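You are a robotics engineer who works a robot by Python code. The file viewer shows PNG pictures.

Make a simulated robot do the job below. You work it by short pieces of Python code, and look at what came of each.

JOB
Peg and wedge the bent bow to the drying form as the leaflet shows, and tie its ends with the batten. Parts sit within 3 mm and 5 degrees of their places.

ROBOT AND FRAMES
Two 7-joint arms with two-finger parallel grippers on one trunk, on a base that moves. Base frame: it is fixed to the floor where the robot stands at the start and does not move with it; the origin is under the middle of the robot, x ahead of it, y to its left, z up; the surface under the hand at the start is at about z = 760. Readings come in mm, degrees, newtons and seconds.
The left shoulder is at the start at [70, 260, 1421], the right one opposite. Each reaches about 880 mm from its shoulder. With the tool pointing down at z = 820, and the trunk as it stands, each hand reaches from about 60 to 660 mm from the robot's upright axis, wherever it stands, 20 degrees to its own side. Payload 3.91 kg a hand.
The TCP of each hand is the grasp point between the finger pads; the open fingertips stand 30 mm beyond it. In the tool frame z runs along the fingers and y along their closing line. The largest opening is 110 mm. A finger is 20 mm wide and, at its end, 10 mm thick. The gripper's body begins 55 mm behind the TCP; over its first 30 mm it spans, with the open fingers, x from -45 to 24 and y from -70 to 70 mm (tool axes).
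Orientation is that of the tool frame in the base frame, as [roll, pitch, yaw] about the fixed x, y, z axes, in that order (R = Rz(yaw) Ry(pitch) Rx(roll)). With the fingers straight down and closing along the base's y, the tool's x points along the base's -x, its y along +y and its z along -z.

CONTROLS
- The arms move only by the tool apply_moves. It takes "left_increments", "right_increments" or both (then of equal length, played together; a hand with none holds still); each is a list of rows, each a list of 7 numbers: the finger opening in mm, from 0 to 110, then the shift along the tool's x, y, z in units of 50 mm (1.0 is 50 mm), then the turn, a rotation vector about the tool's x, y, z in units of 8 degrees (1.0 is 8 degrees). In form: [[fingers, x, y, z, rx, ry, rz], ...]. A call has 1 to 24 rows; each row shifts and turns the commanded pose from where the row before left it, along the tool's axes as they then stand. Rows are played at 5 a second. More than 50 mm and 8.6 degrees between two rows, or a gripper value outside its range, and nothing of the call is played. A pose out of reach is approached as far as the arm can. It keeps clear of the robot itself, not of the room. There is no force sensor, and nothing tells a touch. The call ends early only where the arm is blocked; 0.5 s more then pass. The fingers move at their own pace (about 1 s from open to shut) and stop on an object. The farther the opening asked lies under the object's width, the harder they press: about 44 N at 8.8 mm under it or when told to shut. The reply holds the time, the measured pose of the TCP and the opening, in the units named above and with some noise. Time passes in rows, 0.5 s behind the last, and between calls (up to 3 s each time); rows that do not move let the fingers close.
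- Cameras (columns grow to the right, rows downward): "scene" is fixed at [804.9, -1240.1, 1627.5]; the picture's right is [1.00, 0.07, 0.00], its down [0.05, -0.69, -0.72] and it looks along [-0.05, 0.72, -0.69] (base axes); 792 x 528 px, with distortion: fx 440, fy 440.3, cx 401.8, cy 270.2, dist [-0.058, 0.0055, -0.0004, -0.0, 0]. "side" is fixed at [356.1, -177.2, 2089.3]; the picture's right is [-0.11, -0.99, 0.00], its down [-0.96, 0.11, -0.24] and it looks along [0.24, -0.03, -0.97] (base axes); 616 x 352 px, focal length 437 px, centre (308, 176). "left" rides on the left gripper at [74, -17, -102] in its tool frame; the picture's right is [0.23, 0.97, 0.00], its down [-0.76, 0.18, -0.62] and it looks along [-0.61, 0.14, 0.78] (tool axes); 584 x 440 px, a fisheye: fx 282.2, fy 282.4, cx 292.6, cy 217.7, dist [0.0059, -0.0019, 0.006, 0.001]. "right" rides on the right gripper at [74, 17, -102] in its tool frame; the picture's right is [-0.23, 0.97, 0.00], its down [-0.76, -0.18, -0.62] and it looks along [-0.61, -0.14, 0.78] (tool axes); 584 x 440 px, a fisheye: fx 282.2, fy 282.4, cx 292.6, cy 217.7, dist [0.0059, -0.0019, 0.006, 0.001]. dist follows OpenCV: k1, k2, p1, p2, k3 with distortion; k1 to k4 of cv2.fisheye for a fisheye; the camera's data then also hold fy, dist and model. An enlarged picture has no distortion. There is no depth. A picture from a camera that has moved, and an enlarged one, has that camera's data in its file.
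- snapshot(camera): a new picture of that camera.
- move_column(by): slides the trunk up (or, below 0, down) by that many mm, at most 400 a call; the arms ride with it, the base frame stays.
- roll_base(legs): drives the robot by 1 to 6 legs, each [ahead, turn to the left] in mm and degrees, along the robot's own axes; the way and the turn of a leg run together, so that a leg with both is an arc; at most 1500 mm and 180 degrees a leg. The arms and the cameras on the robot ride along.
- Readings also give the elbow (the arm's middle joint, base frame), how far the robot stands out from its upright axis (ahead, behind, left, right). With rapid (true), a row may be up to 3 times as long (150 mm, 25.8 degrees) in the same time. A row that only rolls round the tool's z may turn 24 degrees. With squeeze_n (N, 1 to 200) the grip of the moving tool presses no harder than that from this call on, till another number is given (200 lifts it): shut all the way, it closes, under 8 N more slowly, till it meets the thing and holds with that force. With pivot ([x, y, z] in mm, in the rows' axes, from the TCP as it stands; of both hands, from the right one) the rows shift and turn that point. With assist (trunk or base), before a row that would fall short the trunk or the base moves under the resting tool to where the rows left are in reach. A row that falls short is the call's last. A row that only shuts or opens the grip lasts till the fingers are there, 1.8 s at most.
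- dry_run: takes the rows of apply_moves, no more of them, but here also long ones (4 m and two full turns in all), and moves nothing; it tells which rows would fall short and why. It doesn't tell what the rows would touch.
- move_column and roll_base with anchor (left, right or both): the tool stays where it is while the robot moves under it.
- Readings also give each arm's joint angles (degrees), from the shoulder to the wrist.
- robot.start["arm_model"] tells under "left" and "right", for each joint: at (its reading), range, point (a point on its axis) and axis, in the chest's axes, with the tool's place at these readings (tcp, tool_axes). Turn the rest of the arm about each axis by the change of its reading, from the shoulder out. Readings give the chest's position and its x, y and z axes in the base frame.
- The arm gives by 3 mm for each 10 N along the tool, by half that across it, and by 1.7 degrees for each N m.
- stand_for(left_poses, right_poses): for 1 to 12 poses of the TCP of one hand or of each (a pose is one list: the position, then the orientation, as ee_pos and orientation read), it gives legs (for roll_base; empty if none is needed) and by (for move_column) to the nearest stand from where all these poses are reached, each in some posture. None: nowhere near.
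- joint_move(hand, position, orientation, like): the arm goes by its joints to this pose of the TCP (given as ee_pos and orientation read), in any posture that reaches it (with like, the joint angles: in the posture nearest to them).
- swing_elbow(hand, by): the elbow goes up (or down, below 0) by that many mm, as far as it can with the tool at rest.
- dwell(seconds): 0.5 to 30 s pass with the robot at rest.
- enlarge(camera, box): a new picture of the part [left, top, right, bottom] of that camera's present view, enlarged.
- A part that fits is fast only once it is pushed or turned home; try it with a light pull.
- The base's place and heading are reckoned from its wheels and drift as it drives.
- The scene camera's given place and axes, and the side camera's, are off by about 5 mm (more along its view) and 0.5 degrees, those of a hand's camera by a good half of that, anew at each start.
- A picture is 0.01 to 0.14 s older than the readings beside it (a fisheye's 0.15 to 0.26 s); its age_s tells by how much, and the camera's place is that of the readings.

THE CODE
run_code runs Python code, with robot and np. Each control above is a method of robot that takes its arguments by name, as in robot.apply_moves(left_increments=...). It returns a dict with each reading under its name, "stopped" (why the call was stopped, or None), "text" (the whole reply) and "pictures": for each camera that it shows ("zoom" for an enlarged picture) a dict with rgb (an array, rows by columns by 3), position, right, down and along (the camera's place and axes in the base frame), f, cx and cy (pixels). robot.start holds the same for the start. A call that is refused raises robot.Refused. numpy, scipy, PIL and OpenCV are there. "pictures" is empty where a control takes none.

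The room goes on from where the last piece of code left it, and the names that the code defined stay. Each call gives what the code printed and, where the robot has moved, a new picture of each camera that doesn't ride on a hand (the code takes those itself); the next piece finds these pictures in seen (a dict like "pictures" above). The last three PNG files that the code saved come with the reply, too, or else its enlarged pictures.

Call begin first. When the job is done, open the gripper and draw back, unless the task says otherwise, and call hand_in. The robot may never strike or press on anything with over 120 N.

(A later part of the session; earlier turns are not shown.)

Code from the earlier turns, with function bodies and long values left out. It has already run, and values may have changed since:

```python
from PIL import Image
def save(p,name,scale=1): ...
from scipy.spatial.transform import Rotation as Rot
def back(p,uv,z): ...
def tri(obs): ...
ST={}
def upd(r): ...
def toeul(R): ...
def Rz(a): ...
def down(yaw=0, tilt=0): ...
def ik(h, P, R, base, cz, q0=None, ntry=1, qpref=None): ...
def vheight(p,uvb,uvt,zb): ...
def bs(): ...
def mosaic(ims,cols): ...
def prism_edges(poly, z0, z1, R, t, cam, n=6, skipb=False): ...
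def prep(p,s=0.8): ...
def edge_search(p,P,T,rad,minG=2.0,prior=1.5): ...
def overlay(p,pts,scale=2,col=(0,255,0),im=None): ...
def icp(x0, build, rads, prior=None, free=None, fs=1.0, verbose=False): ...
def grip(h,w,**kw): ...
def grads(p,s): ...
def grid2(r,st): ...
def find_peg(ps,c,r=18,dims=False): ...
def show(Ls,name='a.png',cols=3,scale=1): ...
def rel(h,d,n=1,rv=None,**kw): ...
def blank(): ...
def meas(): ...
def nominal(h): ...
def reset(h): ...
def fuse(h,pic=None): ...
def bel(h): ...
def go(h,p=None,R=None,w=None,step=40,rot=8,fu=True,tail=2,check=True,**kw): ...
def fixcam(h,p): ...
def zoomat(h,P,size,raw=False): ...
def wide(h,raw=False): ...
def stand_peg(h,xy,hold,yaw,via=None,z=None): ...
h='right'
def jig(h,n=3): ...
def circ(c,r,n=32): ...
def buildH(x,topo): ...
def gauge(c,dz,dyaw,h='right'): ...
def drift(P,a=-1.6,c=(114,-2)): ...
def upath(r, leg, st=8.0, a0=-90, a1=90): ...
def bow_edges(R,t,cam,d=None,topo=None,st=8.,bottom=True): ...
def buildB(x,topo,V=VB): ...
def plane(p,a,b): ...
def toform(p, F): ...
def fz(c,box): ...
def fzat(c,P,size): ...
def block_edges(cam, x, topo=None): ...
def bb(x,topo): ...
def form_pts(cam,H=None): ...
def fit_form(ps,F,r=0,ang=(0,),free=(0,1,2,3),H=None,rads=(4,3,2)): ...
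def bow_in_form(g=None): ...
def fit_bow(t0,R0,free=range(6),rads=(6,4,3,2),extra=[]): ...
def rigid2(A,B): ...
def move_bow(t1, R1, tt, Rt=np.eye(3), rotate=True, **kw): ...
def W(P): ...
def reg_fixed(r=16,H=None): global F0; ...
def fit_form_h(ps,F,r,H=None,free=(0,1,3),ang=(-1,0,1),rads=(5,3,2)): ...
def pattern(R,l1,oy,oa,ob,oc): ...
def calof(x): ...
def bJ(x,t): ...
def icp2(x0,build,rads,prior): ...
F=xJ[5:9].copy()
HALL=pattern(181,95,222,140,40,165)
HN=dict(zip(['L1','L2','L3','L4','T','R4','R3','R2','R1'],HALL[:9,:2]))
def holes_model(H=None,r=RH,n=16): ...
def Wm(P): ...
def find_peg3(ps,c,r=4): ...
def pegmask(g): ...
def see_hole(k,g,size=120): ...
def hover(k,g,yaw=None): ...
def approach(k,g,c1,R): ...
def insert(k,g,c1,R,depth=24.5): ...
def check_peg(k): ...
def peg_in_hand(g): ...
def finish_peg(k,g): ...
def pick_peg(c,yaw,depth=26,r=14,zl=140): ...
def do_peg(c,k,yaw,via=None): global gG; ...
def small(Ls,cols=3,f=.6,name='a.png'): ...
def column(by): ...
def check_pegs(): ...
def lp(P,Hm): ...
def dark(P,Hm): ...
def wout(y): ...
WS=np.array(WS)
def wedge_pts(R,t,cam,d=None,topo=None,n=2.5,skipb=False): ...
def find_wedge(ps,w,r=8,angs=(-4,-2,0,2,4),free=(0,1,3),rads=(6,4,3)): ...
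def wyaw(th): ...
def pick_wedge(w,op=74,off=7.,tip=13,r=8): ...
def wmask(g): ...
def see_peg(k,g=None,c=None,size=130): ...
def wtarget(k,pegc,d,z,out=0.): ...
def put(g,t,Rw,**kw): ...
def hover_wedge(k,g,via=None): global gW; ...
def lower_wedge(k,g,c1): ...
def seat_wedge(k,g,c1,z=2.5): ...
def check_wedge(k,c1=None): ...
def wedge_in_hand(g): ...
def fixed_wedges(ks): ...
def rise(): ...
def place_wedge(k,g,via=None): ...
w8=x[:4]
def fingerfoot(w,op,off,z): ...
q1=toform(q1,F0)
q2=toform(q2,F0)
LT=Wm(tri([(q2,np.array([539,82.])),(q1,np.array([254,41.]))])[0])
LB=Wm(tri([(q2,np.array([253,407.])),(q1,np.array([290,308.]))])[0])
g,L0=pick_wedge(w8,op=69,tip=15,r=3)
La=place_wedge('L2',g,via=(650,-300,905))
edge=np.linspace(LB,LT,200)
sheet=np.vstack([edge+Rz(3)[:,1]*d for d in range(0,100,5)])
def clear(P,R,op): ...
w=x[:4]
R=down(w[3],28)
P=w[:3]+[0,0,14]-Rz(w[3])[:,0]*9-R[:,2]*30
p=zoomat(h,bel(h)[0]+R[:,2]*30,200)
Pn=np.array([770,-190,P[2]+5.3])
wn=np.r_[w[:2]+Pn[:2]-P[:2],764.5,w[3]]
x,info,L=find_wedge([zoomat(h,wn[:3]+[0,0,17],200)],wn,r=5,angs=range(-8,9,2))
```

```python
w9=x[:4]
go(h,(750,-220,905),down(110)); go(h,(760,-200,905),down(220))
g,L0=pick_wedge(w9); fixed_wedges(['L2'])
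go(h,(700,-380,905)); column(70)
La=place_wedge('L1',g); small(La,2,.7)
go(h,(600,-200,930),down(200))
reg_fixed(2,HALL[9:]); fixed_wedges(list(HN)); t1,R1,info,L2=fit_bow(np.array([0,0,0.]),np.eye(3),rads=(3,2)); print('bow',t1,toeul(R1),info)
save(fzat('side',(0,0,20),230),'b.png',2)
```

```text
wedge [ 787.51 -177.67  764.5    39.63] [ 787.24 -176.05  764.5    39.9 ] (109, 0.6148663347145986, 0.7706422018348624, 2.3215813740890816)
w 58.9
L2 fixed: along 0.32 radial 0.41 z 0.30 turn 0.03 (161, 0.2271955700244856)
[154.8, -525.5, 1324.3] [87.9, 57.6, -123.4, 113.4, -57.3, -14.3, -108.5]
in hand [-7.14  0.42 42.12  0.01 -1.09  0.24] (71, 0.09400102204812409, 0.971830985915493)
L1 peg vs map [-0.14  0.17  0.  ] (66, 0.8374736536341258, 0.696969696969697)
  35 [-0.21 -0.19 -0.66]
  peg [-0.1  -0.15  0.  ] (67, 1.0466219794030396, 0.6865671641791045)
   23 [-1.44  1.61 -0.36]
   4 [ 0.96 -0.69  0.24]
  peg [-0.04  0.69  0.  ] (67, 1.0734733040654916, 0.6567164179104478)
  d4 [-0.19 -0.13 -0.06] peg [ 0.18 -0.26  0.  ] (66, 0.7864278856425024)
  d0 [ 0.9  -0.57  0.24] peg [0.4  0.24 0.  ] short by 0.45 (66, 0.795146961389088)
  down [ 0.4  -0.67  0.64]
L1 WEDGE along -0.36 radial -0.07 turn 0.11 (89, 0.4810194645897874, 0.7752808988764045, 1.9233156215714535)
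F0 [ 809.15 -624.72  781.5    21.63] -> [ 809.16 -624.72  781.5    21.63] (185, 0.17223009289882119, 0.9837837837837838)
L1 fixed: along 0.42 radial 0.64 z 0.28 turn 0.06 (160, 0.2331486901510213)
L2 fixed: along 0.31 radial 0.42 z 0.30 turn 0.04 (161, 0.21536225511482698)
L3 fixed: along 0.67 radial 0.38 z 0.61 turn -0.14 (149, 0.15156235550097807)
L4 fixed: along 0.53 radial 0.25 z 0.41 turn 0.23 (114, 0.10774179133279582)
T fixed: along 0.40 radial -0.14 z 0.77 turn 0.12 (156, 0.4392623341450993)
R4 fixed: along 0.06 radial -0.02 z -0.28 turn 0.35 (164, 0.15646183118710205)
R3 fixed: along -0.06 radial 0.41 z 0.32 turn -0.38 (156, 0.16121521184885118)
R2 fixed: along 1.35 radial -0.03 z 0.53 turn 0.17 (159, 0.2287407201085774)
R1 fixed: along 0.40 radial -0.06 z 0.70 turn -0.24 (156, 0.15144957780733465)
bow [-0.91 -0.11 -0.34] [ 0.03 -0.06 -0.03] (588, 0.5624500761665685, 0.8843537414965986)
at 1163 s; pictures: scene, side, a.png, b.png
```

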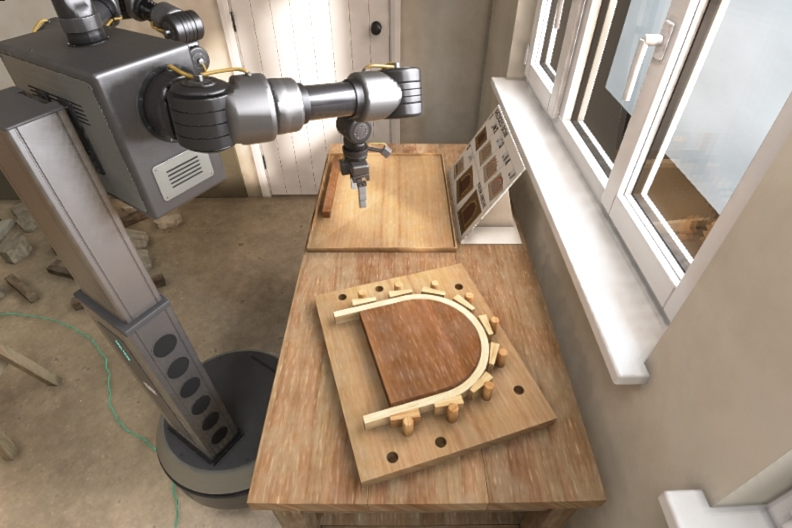

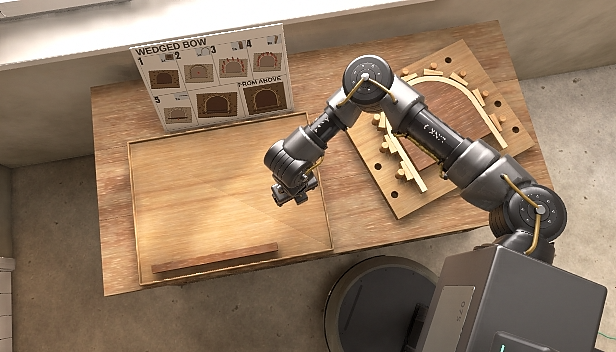

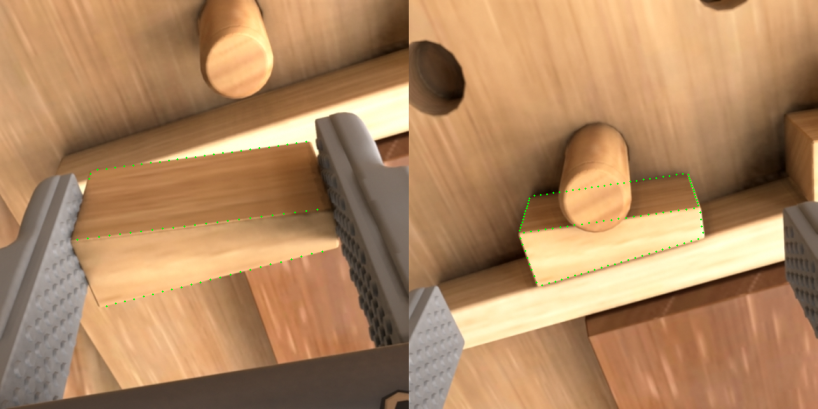

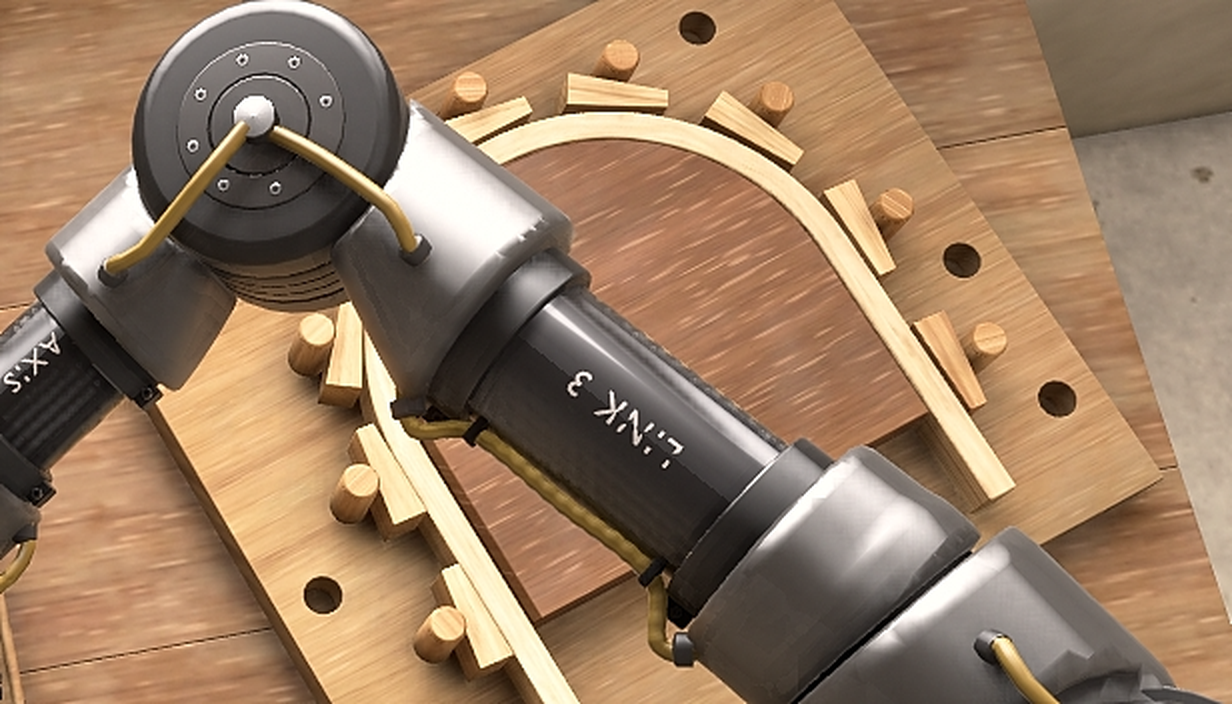

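```python
column(-65)
go(h,(540,-110,880),down(183)); go(h,(540,-100,850)); jig(h,2)
pb1=zoomat(h,(480,-85,775),130); save(pb1,'a.png',1.5)
pb2=fz('side',[140,225,290,290]); save(pb2,'b.png',2)
```

```text
[156.0, -525.7, 1264.1] [90.3, 30.2, -105.1, 102.3, -75.4, -2.9, 21.2]
at 1171 s; pictures: scene, side, a.png, b.png
```

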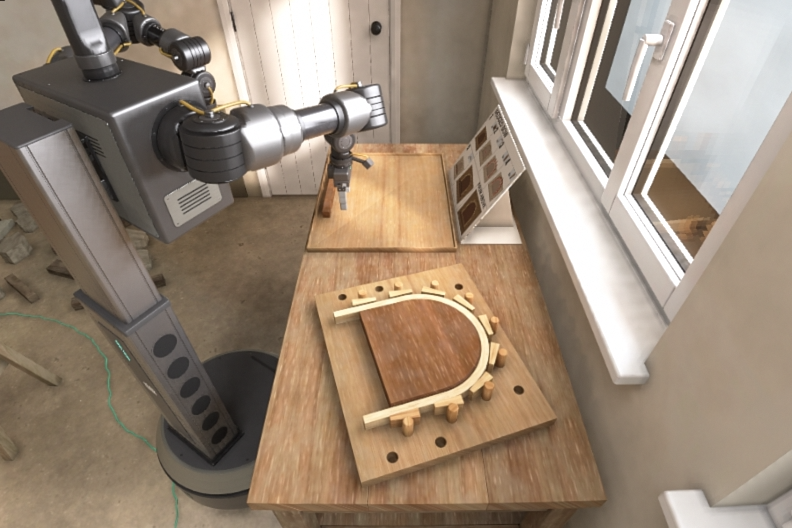

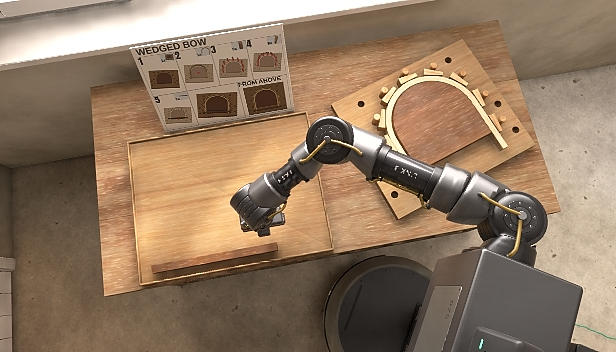

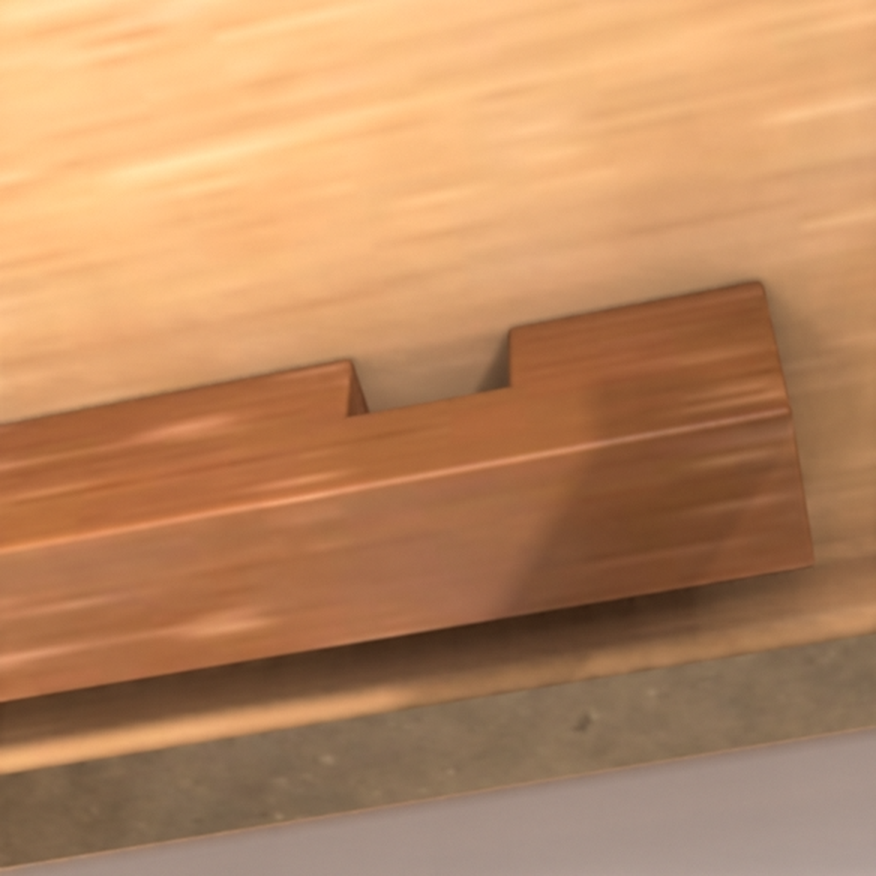

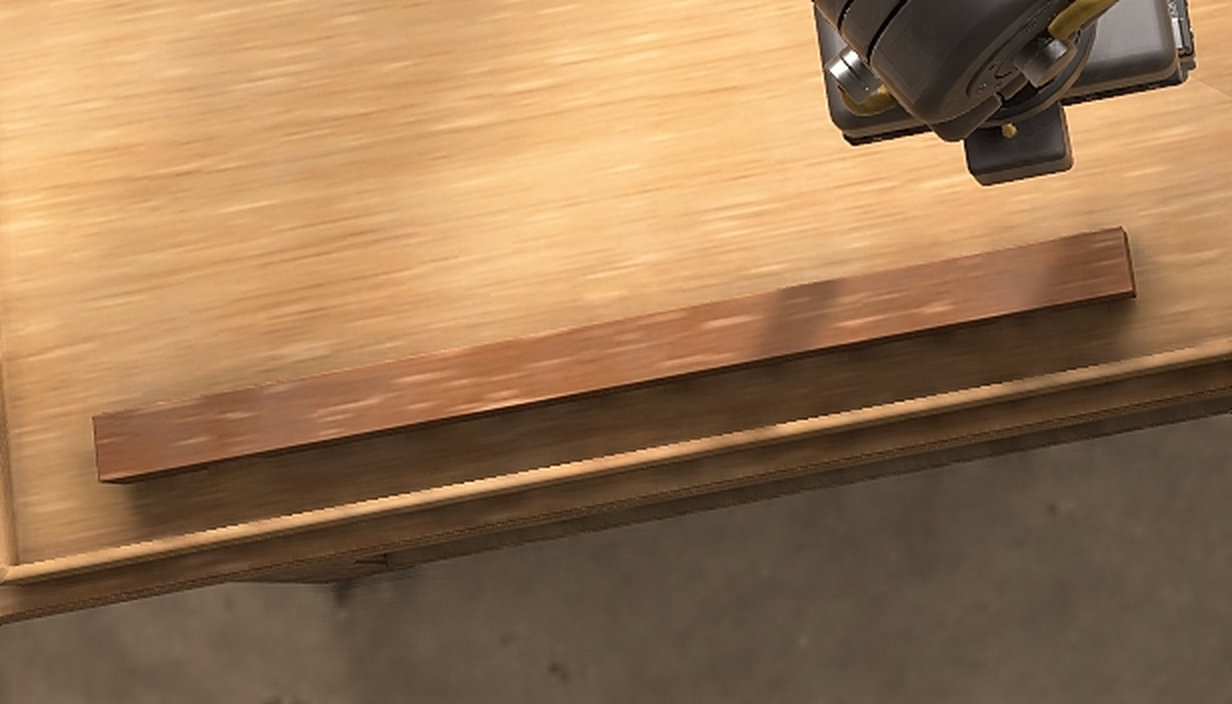

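```python
u=lambda *a:np.array(a)/1.5-1/6
B=back(pb1,u((351,360),(511,328),(764,281)),764.5); print(B,np.linalg.norm(B[0]-B[1]),np.linalg.norm(B[1]-B[2]))
print(vheight(pb1,u(351,360),u(347,417),764.5),vheight(pb1,u(511,328),u(510,387),764.5),vheight(pb1,u(764,281),u(792,410),764.5))
Cn=Wm(back(pb2,np.array([(93,417),(100,482),(1123,227),(1134,296)])/2-.25,764.5+26-F[2])); print(Cn,np.linalg.norm(Cn[0]-Cn[2]),np.linalg.norm(Cn[0]-Cn[1]))
print(back(pb1,u((792,410),(814,565)),790.5))
bc=Cn.mean(0); d=Cn[:2].mean(0)-Cn[2:].mean(0); bth=np.degrees(np.arctan2(d[1],d[0])); print(bc,bth)
R=down(bth,25); P=np.r_[bc[:2],764.5+9.5]+d/np.linalg.norm(d)*8-R[:,2]*30; print(P)
print(ik('right',P,R,bs(),1260,q0=[80,10,-100,60,-60,-20,130])); 
Rf=down(F[3]+90,25); Pf=W((-155,8,17+9.5))-Rf[:,2]*30; print(Pf,ik('right',Pf,Rf,bs(),1330,q0=[80,110,-110,120,-60,-20,30]))
```

```text
[[ 486.64  -74.    764.5 ]
 [ 487.76  -94.34  764.5 ]
 [ 488.96 -125.38  764.5 ]] 20.37031139858614 31.06153208466742
(array([486.64, -74.  , 764.5 ]), np.float64(11.600000000000023)) (array([487.76, -94.34, 764.5 ]), np.float64(12.100000000000023)) (array([ 488.96, -125.38,  764.5 ]), np.float64(25.600000000000023))
[[ 473.06  244.61  790.5 ]
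 [ 450.16  243.27  790.5 ]
 [ 489.51 -124.97  790.5 ]
 [ 464.64 -125.94  790.5 ]] 369.95029407497725 22.93640725587704
[[ 489.27 -125.21  790.5 ]
 [ 466.04 -126.03  790.5 ]]
[469.34  59.24 790.5 ] 92.39733957695753
[469.54  54.57 801.19]
(array([ 63.56,  -3.33, -80.72,  42.91, -48.81, -26.21,  85.98]), np.float64(0.013446104928580487), np.float64(19.672661602088482), array([ 545.07, -278.56, 1097.29]))
[ 647.7  -714.39  842.99] (array([-15.13,  91.82, -88.05, 109.28,  27.97,   3.7 ,  33.71]), np.float64(0.00023315140729169553), np.float64(34.71688555707645), array([ 743.95, -792.75, 1311.56]))
at 1171 s; pictures: none, as the robot has not moved
```

```python
def batten_pts(R,t,cam,topo=None,notch=True):
    P,T=topo if topo is not None else prism_edges([(-185,-11.8),(185,-11.8),(185,11.8),(-185,11.8)],0,26,R,t,cam,4)
    if topo is None:
        keep=~((P[:,2]<1)&(abs(abs(P[:,0])-144)<12)); P=P[keep];T=T[keep]
        ends=abs(P[:,0])>184; P=np.vstack([P]+[P[ends]]*3);T=np.vstack([T]+[T[ends]]*3)
    return P@R.T+t,T@R.T,(P,T)
def fit_batten(V,t0,R0,free=range(6),rads=(6,4,3,2),prior=None):
    for p in V: prep(p)
    def b(x,topo):
        L=[];tp=[];R=Rot.from_rotvec(np.radians(x[3:6])).as_matrix()@R0
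        for i,p in enumerate(V):
            P,T,t=batten_pts(R,x[:3],p['position'],None if topo is None else topo[i]); L.append((p,P,T)); tp.append(t)
        return L,tp
    x,info=icp(np.r_[t0,0,0,0],b,rads,free=list(free),prior=prior); return x[:3],Rot.from_rotvec(np.radians(x[3:6])).as_matrix()@R0,info,b(x,None)[0]
go(h,(540,-100,890)); grip(h,36)
tb=np.r_[bc[:2],764.5]; ax=Rz(bth)[:,0]; R=down(bth,25); P=tb+[0,0,9.5]+ax*4-R[:,2]*30
go(h,P-R[:,2]*90,R); go(h,P-R[:,2]*65,R,step=10); go(h,P-R[:,2]*45,R,step=10); print(ST['right_joint angles'])
V=[zoomat(h,tb+[0,0,26],260)]; t2,R2,info,L=fit_batten(V,tb,Rz(bth),free=[0,5],rads=(10,7,4,3)); print(t2-tb,toeul(R2),info); show(L,scale=1.2)
```

```text
[70.8, 3.3, -91.0, 60.9, -53.7, -24.0, 105.0]
[0.38 0.   0.  ] [ 0.    0.   92.68] (195, 0.6781197431562529, 0.676923076923077)
at 1178 s; pictures: scene, side, a.png
```

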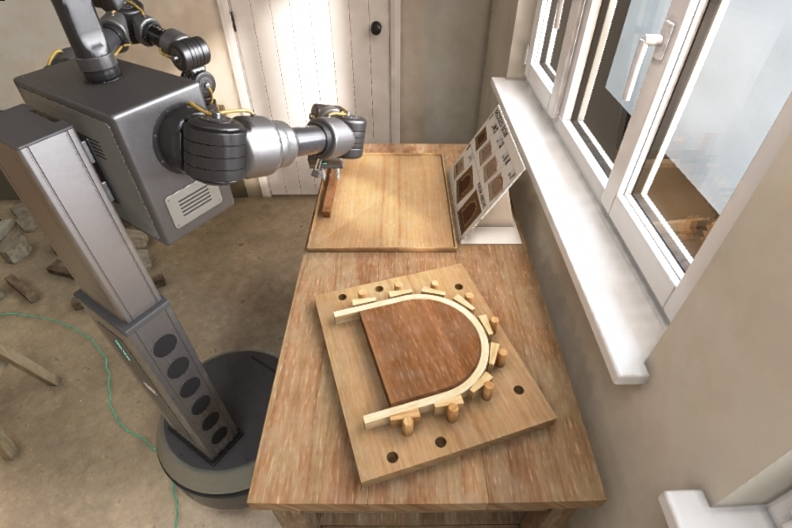

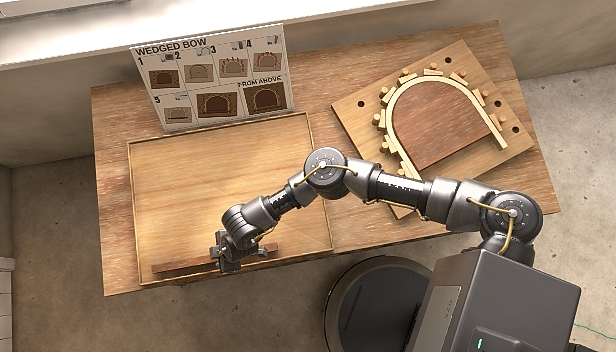

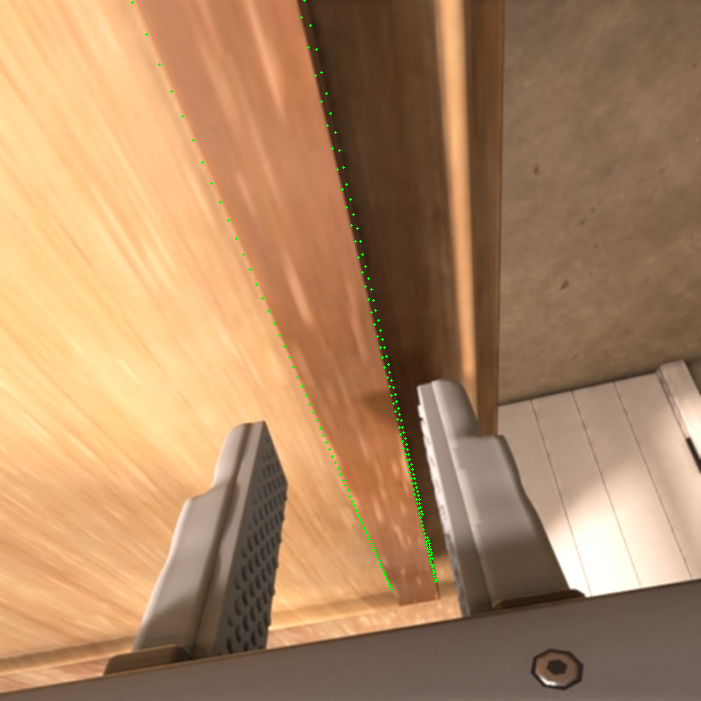

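```python
bth=toeul(R2)[2]; tb=t2; R=down(bth,25); P=tb+[0,0,9.5]+ax*4-R[:,2]*30
go(h,P-R[:,2]*28,R,step=6,fu=False); dev=go(h,P,R,step=5,fu=False); print(dev); assert dev[2]<3.5
grip(h,29); grip(h,0); upd(robot.dwell(seconds=0.6)); print(ST['right_gripper_width']); assert 21<ST['right_gripper_width']<25.5
gB=(R.T@(tb-P),R.T@Rz(bth))
go(h,P+[0,0,20],R,step=5,fu=False,tail=0); go(h,P+[0,0,105],R,step=20); go(h,(600,-250,906),R,step=25); column(70)
Rb=Rz(F[3]+90); put(gB,W((-155,250,85)),Rb,step=25); put(gB,W((-155,0,85)),Rb,step=20); put(gB,W((-155,0,55)),Rb,step=10); put(gB,W((-155,0,42)),Rb,step=7); print(ST['right_joint angles'])
def see_batten(t0,R0=Rz(90),rads=(6,4,3,2)):
    V=[fzat('side',t0+[0,120,20],103),fzat('side',t0+[0,-120,20],103),fzat('scene',t0+[0,110,20],132),fzat('scene',t0+[0,-110,20],140)]
    return fit_batten(V,t0,R0,rads=rads)
t1,R1,info,L=see_batten(np.array([-155,0,42.])); print(t1,toeul(R1),info)
Image.fromarray(mosaic([overlay(p,P,1.1) for p,P,T in L[::-1]],2)[:965]).save('a.png')
```

```text
[-0.84 -1.78 -0.59]
23.2
[155.9, -523.6, 1330.8] [58.9, 51.0, -88.0, 116.8, -50.6, -37.0, 104.6]
[17.3, 96.4, -118.1, 112.2, 24.7, 5.2, 32.2]
[-154.73    1.1    42.6 ] [ 0.53 -0.18 89.95] (605, 0.4471197155657389, 0.9074380165289256)
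at 1202 s; pictures: scene, side, a.png
```

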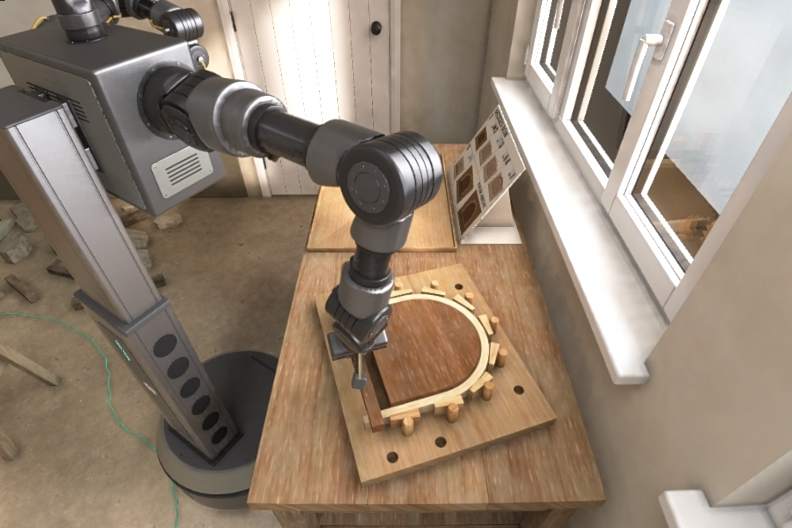

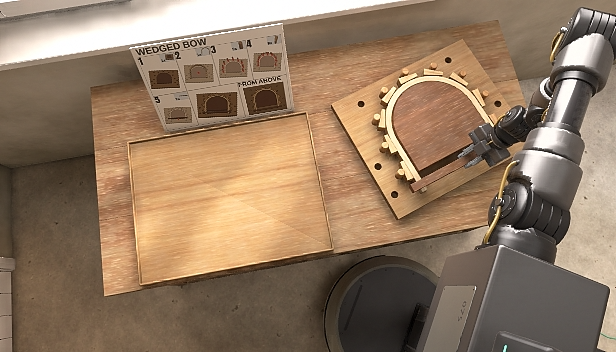

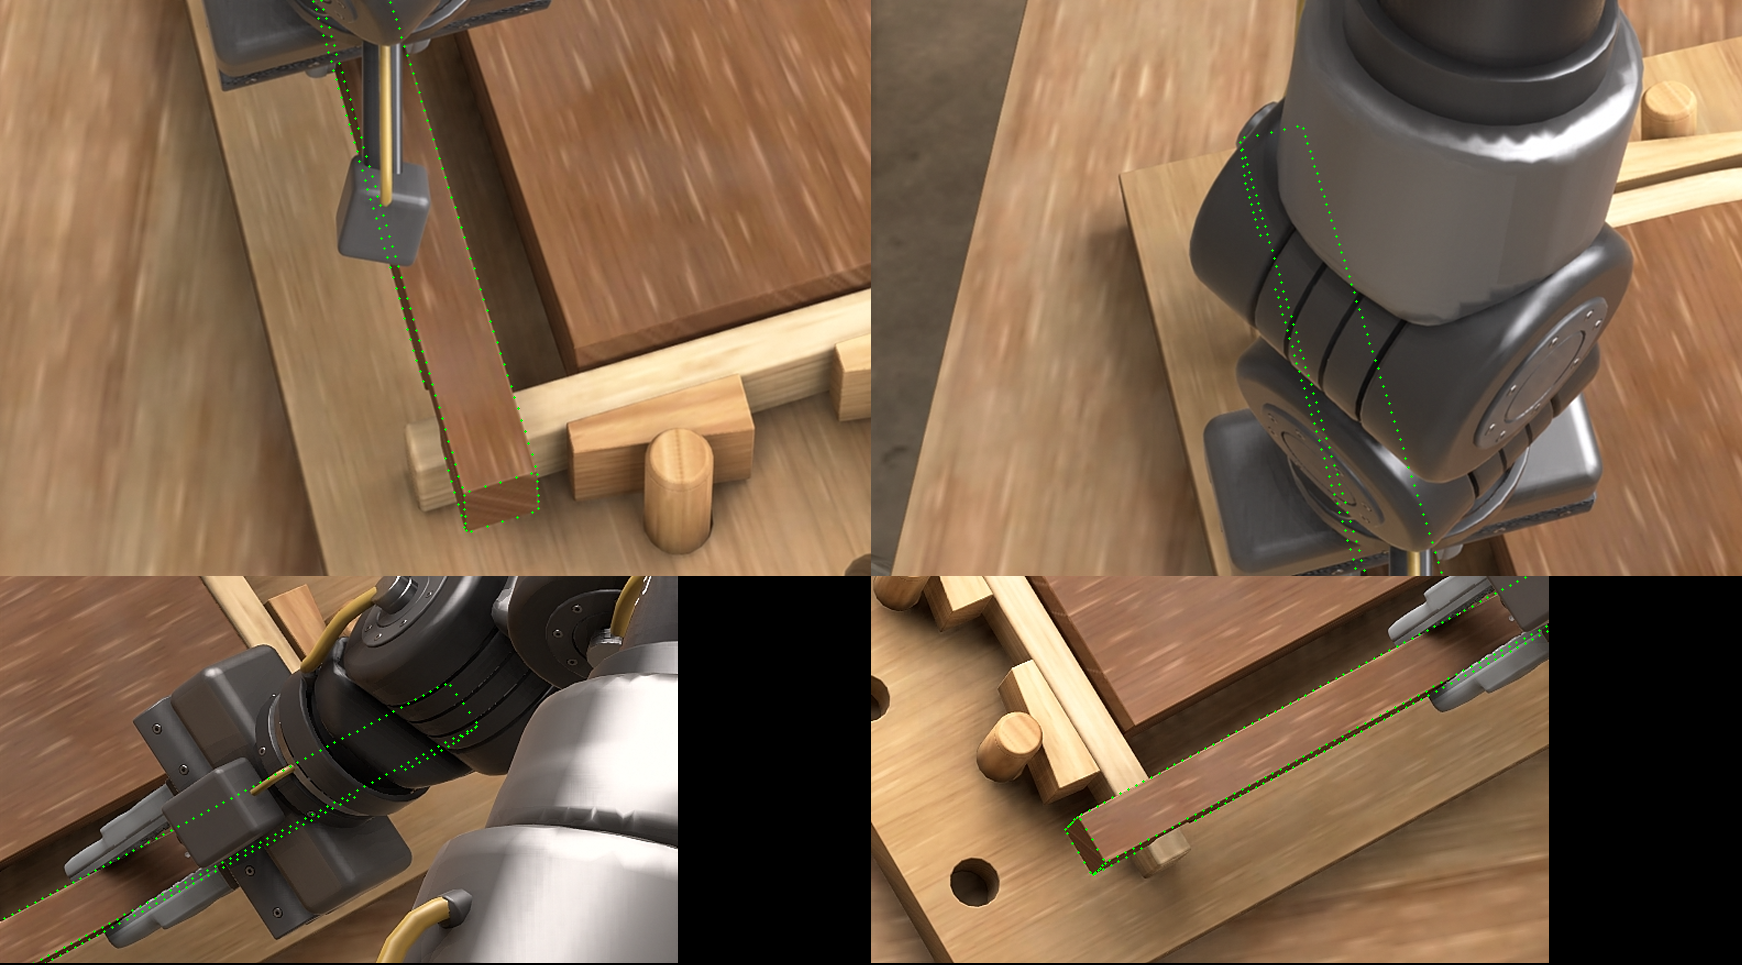

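```python
def see_batten(t0,R0=Rz(90),rads=(5,3,2)):
    V=[fzat('side',t0+[0,120,20],103),fzat('scene',t0+[0,-120,20],132)]
    V[0]['mask']=lambda p,P:P[:,1]>30; V[1]['mask']=lambda p,P:P[:,1]<-95
    return fit_batten(V,t0,R0,rads=rads,prior=lambda x:np.r_[x[3]/0.1,x[4]/0.4])
def shift(d,**kw): p0,R0=bel(h); return go(h,p0+Rz(F[3])@np.array(d,float),fu=False,**kw)
t1,R1,info,L=see_batten(np.array([-155,0,42.])); print(t1,toeul(R1),info)
for z in(36,32):
    tt=np.array([-155.3,-0.1,z]); dev=shift(tt-t1,step=2); upd(robot.dwell(seconds=0.5))
    t1,R1,info,L=see_batten(tt); print(dev,t1,toeul(R1),info)
Image.fromarray(mosaic([overlay(p,P[p['mask'](p,P)],1.1) for p,P,T in L[::-1]],2)).save('a.png')
```

```text
[-154.79    1.24   42.78] [ 0.55 -0.24 89.93] (346, 0.2274228043095621, 0.9682080924855492)
[ 1.24  0.65 -0.14] [-154.6     0.41   37.02] [ 0.56 -0.36 89.95] (346, 0.2580312580855145, 0.9710982658959537)
[ 1.62 -0.43  0.58] [-154.99   -0.44   31.95] [ 0.59 -0.41 89.95] (345, 0.24482304184236817, 0.9449275362318841)
at 1205 s; pictures: scene, side, a.png
```

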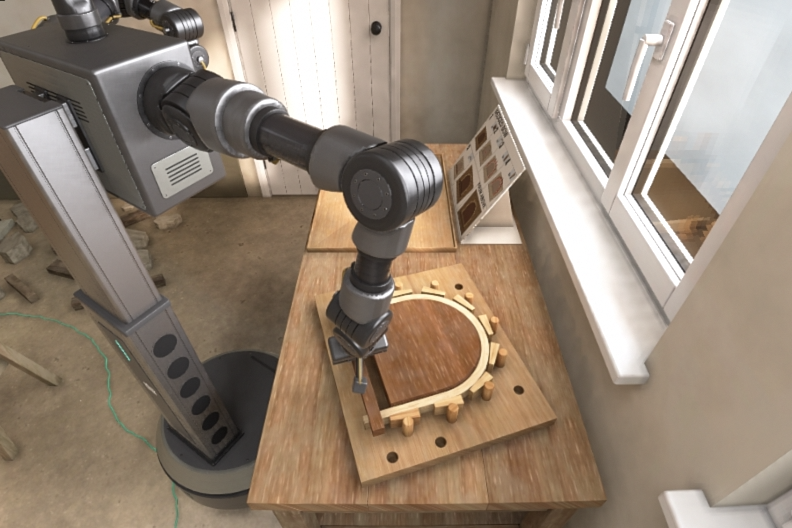

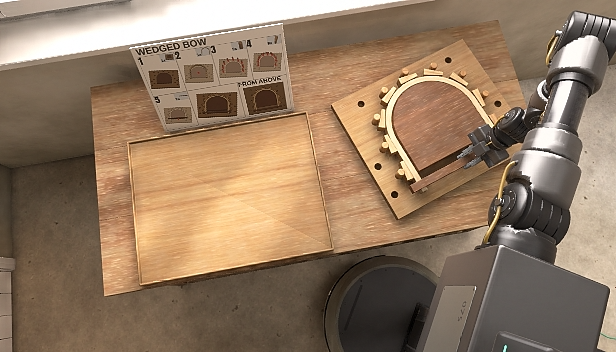

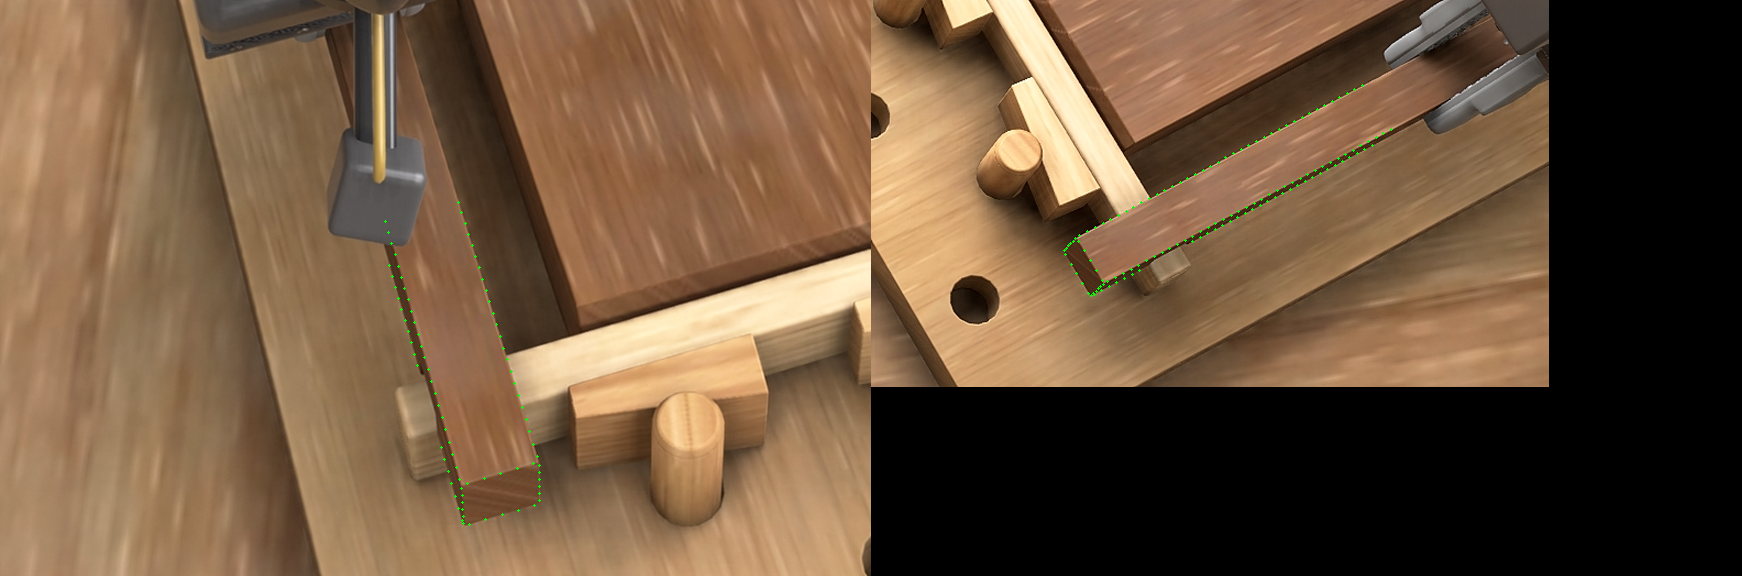

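```python
for z in(26,21,18.5):
    tt=np.array([t1[0],t1[1]+(0.25 if z==26 else 0),z]); dev=shift(tt-t1,step=1); upd(robot.dwell(seconds=0.5))
    t1,R1,info,L=see_batten(tt,rads=(7,5,3,2)); print(z,dev,t1,toeul(R1),info)
    if t1[2]>z+1.8: print('held up'); break
Image.fromarray(mosaic([overlay(p,P[p['mask'](p,P)],1.1) for p,P,T in L[::-1]],2)).save('a.png')
```

```text
26 [1.5  0.93 5.23] [-155.03   -0.54   30.73] [ 0.62 -0.37 89.97] (344, 0.2548923695515759, 0.9593023255813954)
held up
at 1207 s; pictures: scene, side, a.png
```

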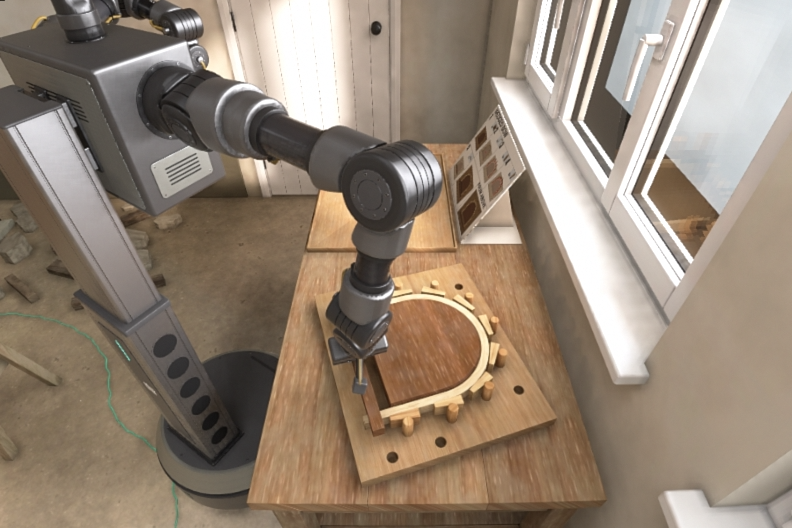

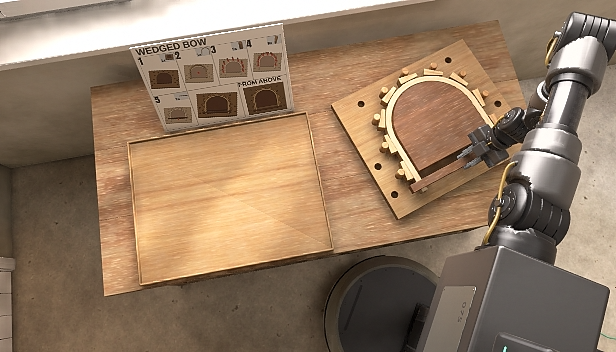

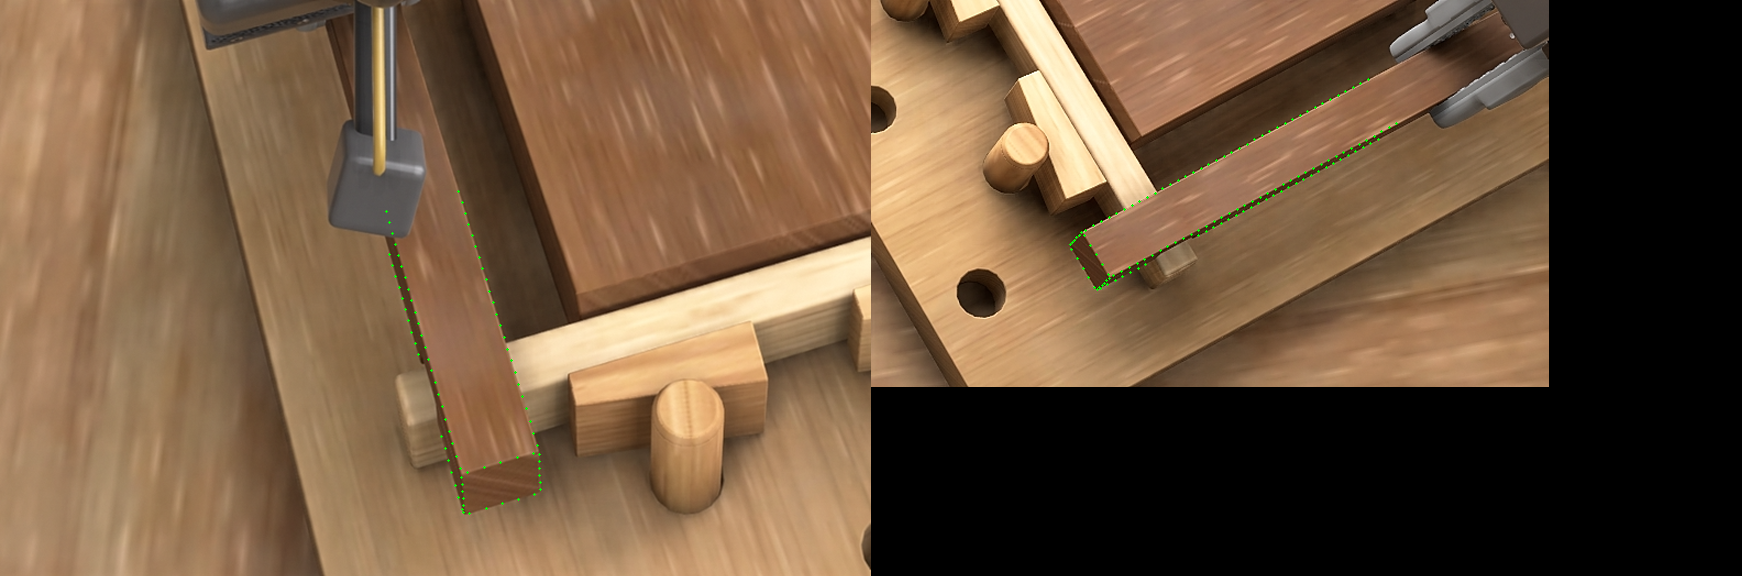

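```python
V=[l[0] for l in L]
for i,p in enumerate(V):
    t,Rr,info,_=fit_batten([p],np.array([-155,-0.6,30.]),Rz(90),free=[0,1],rads=(4,3,2)); print('batten by view',i,t,info)
for i,p in enumerate(V):
    q=dict(p); sg=1 if i==0 else -1; q.pop('mask')
    for nm,y,z in(('outer top',153,30),('inner top',135,30),('outer foot',153,0)):
        xs=np.r_[np.linspace(-138,-128,8),np.linspace(-174,-170,3)]; P=np.c_[xs,np.full(len(xs),sg*y),np.full(len(xs),z)]; T=np.tile([1.,0,0],(len(xs),1))
        e,n,ok,gm=edge_search(q,P,T,5); print(i,nm,back(q,e[ok],z)[:,1].round(1))
print(shift((0,0,6),step=1.5)); upd(robot.dwell(seconds=0.5)); t1,R1,info,L=see_batten(np.array([-155,-0.5,32.])); print(t1,toeul(R1),info)
pw=zoomat(h,W((-155,144,30)),100); save(pw,'a.png',1.3)
```

```text
batten by view 0 [-154.68   -1.24   30.  ] (196, 0.2946345574044959, 0.9591836734693877)
batten by view 1 [-154.91   -0.84   30.  ] (148, 0.36125178540149033, 0.9054054054054054)
0 outer top [152.8 152.8 152.8 152.7 152.7 152.7 152.6 152.7 152.4 152.3 152.2]
0 inner top [135.6 135.6 135.6 135.6 135.6 135.6 135.5 135.6 135.7 135.7 135.7]
0 outer foot [152.1 152.2 152.2 152.2 152.2 152.2 152.2 154.8 154.9 152.1]
1 outer top [-153.4 -153.4 -153.3 -153.4 -153.4 -153.4 -153.3 -153.3 -153.3 -153.3 -153.3]
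1 inner top [-135.9 -135.9 -135.9 -135.9 -135.9 -135.9 -135.9 -135.9 -136.1 -136.3 -136.2]
1 outer foot [-152.2 -152.2 -152.2 -152.2 -152.2 -152.2 -152.1 -152.  -152.1 -152.1]
[ 1.2  -0.87 -0.57]
[-154.99   -1.59   32.52] [ 0.64 -0.18 89.99] (344, 0.24939619037981636, 0.9563953488372093)
at 1209 s; pictures: scene, side, a.png
```

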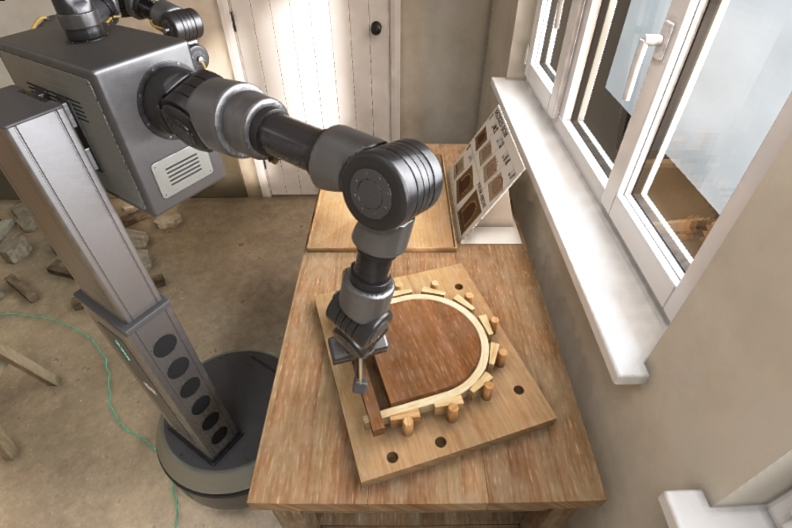

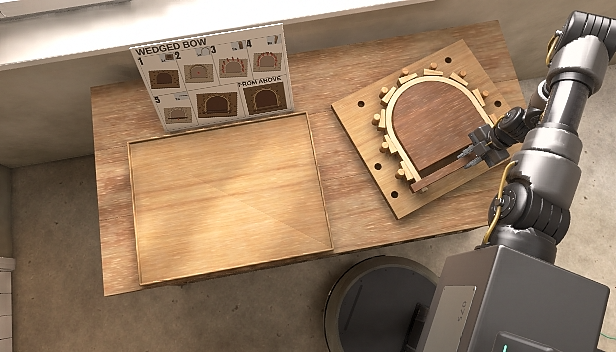

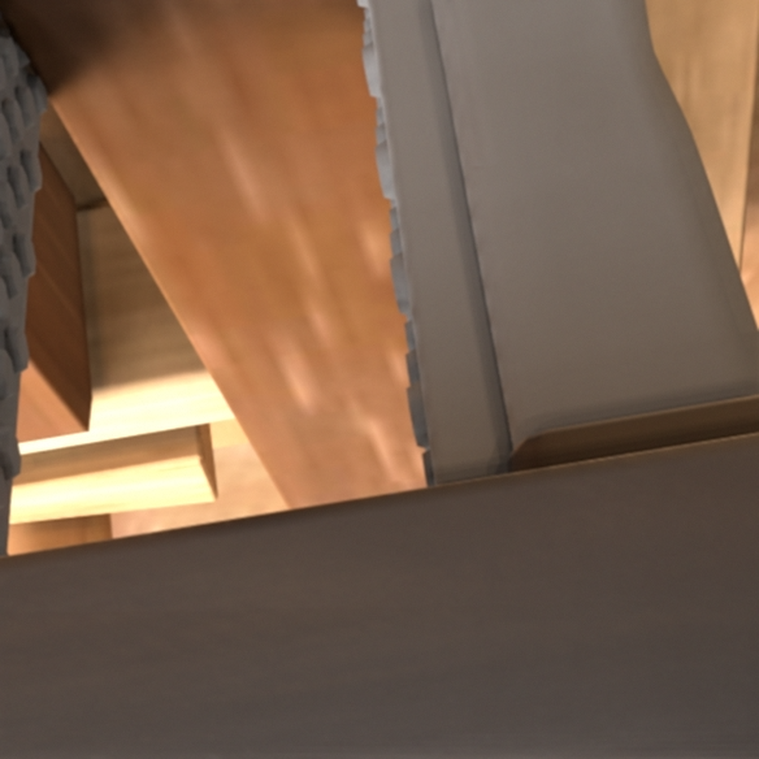

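```python
for i in range(3):
    shift((0,0.2-t1[1],0),step=0.8); upd(robot.dwell(seconds=0.5)); t1,R1,info,L=see_batten(np.array([-155,0,32.])); print(t1,toeul(R1))
    if abs(t1[1]-0.2)<0.35: break
zc_=t1[2]
for z in(28,24,20):
    dev=shift((0,0,z-zc_),step=0.8); zc_=z; upd(robot.dwell(seconds=0.5))
    t1,R1,info,L=see_batten(np.array([-155,0,z*1.]),rads=(7,5,3,2)); print(z,dev,t1,toeul(R1),info)
    if t1[2]>z+1.8: print('held up'); break
Image.fromarray(mosaic([overlay(p,P[p['mask'](p,P)],1.1) for p,P,T in L[::-1]],2)).save('a.png')
```

```text
[-155.89    0.91   31.83] [ 0.74 -0.19 90.  ]
[-155.87    0.88   31.84] [ 0.73 -0.19 90.  ]
[-155.93   -0.39   32.08] [ 0.67 -0.04 89.99]
28 [ 0.34 -1.04 -0.89] [-155.96   -0.79   27.49] [ 0.72 -0.05 90.  ] (344, 0.2559038402985342, 0.9709302325581395)
24 [0.74 0.56 0.11] [-156.43   -0.44   23.87] [ 0.75 -0.15 89.99] (342, 0.241428568456658, 0.956140350877193)
20 [ 0.84  0.96 -0.29] [-155.26    0.47   19.5 ] [ 0.75 -0.04 89.99] (343, 0.22140206196964626, 0.9591836734693877)
at 1220 s; pictures: scene, side, a.png
```

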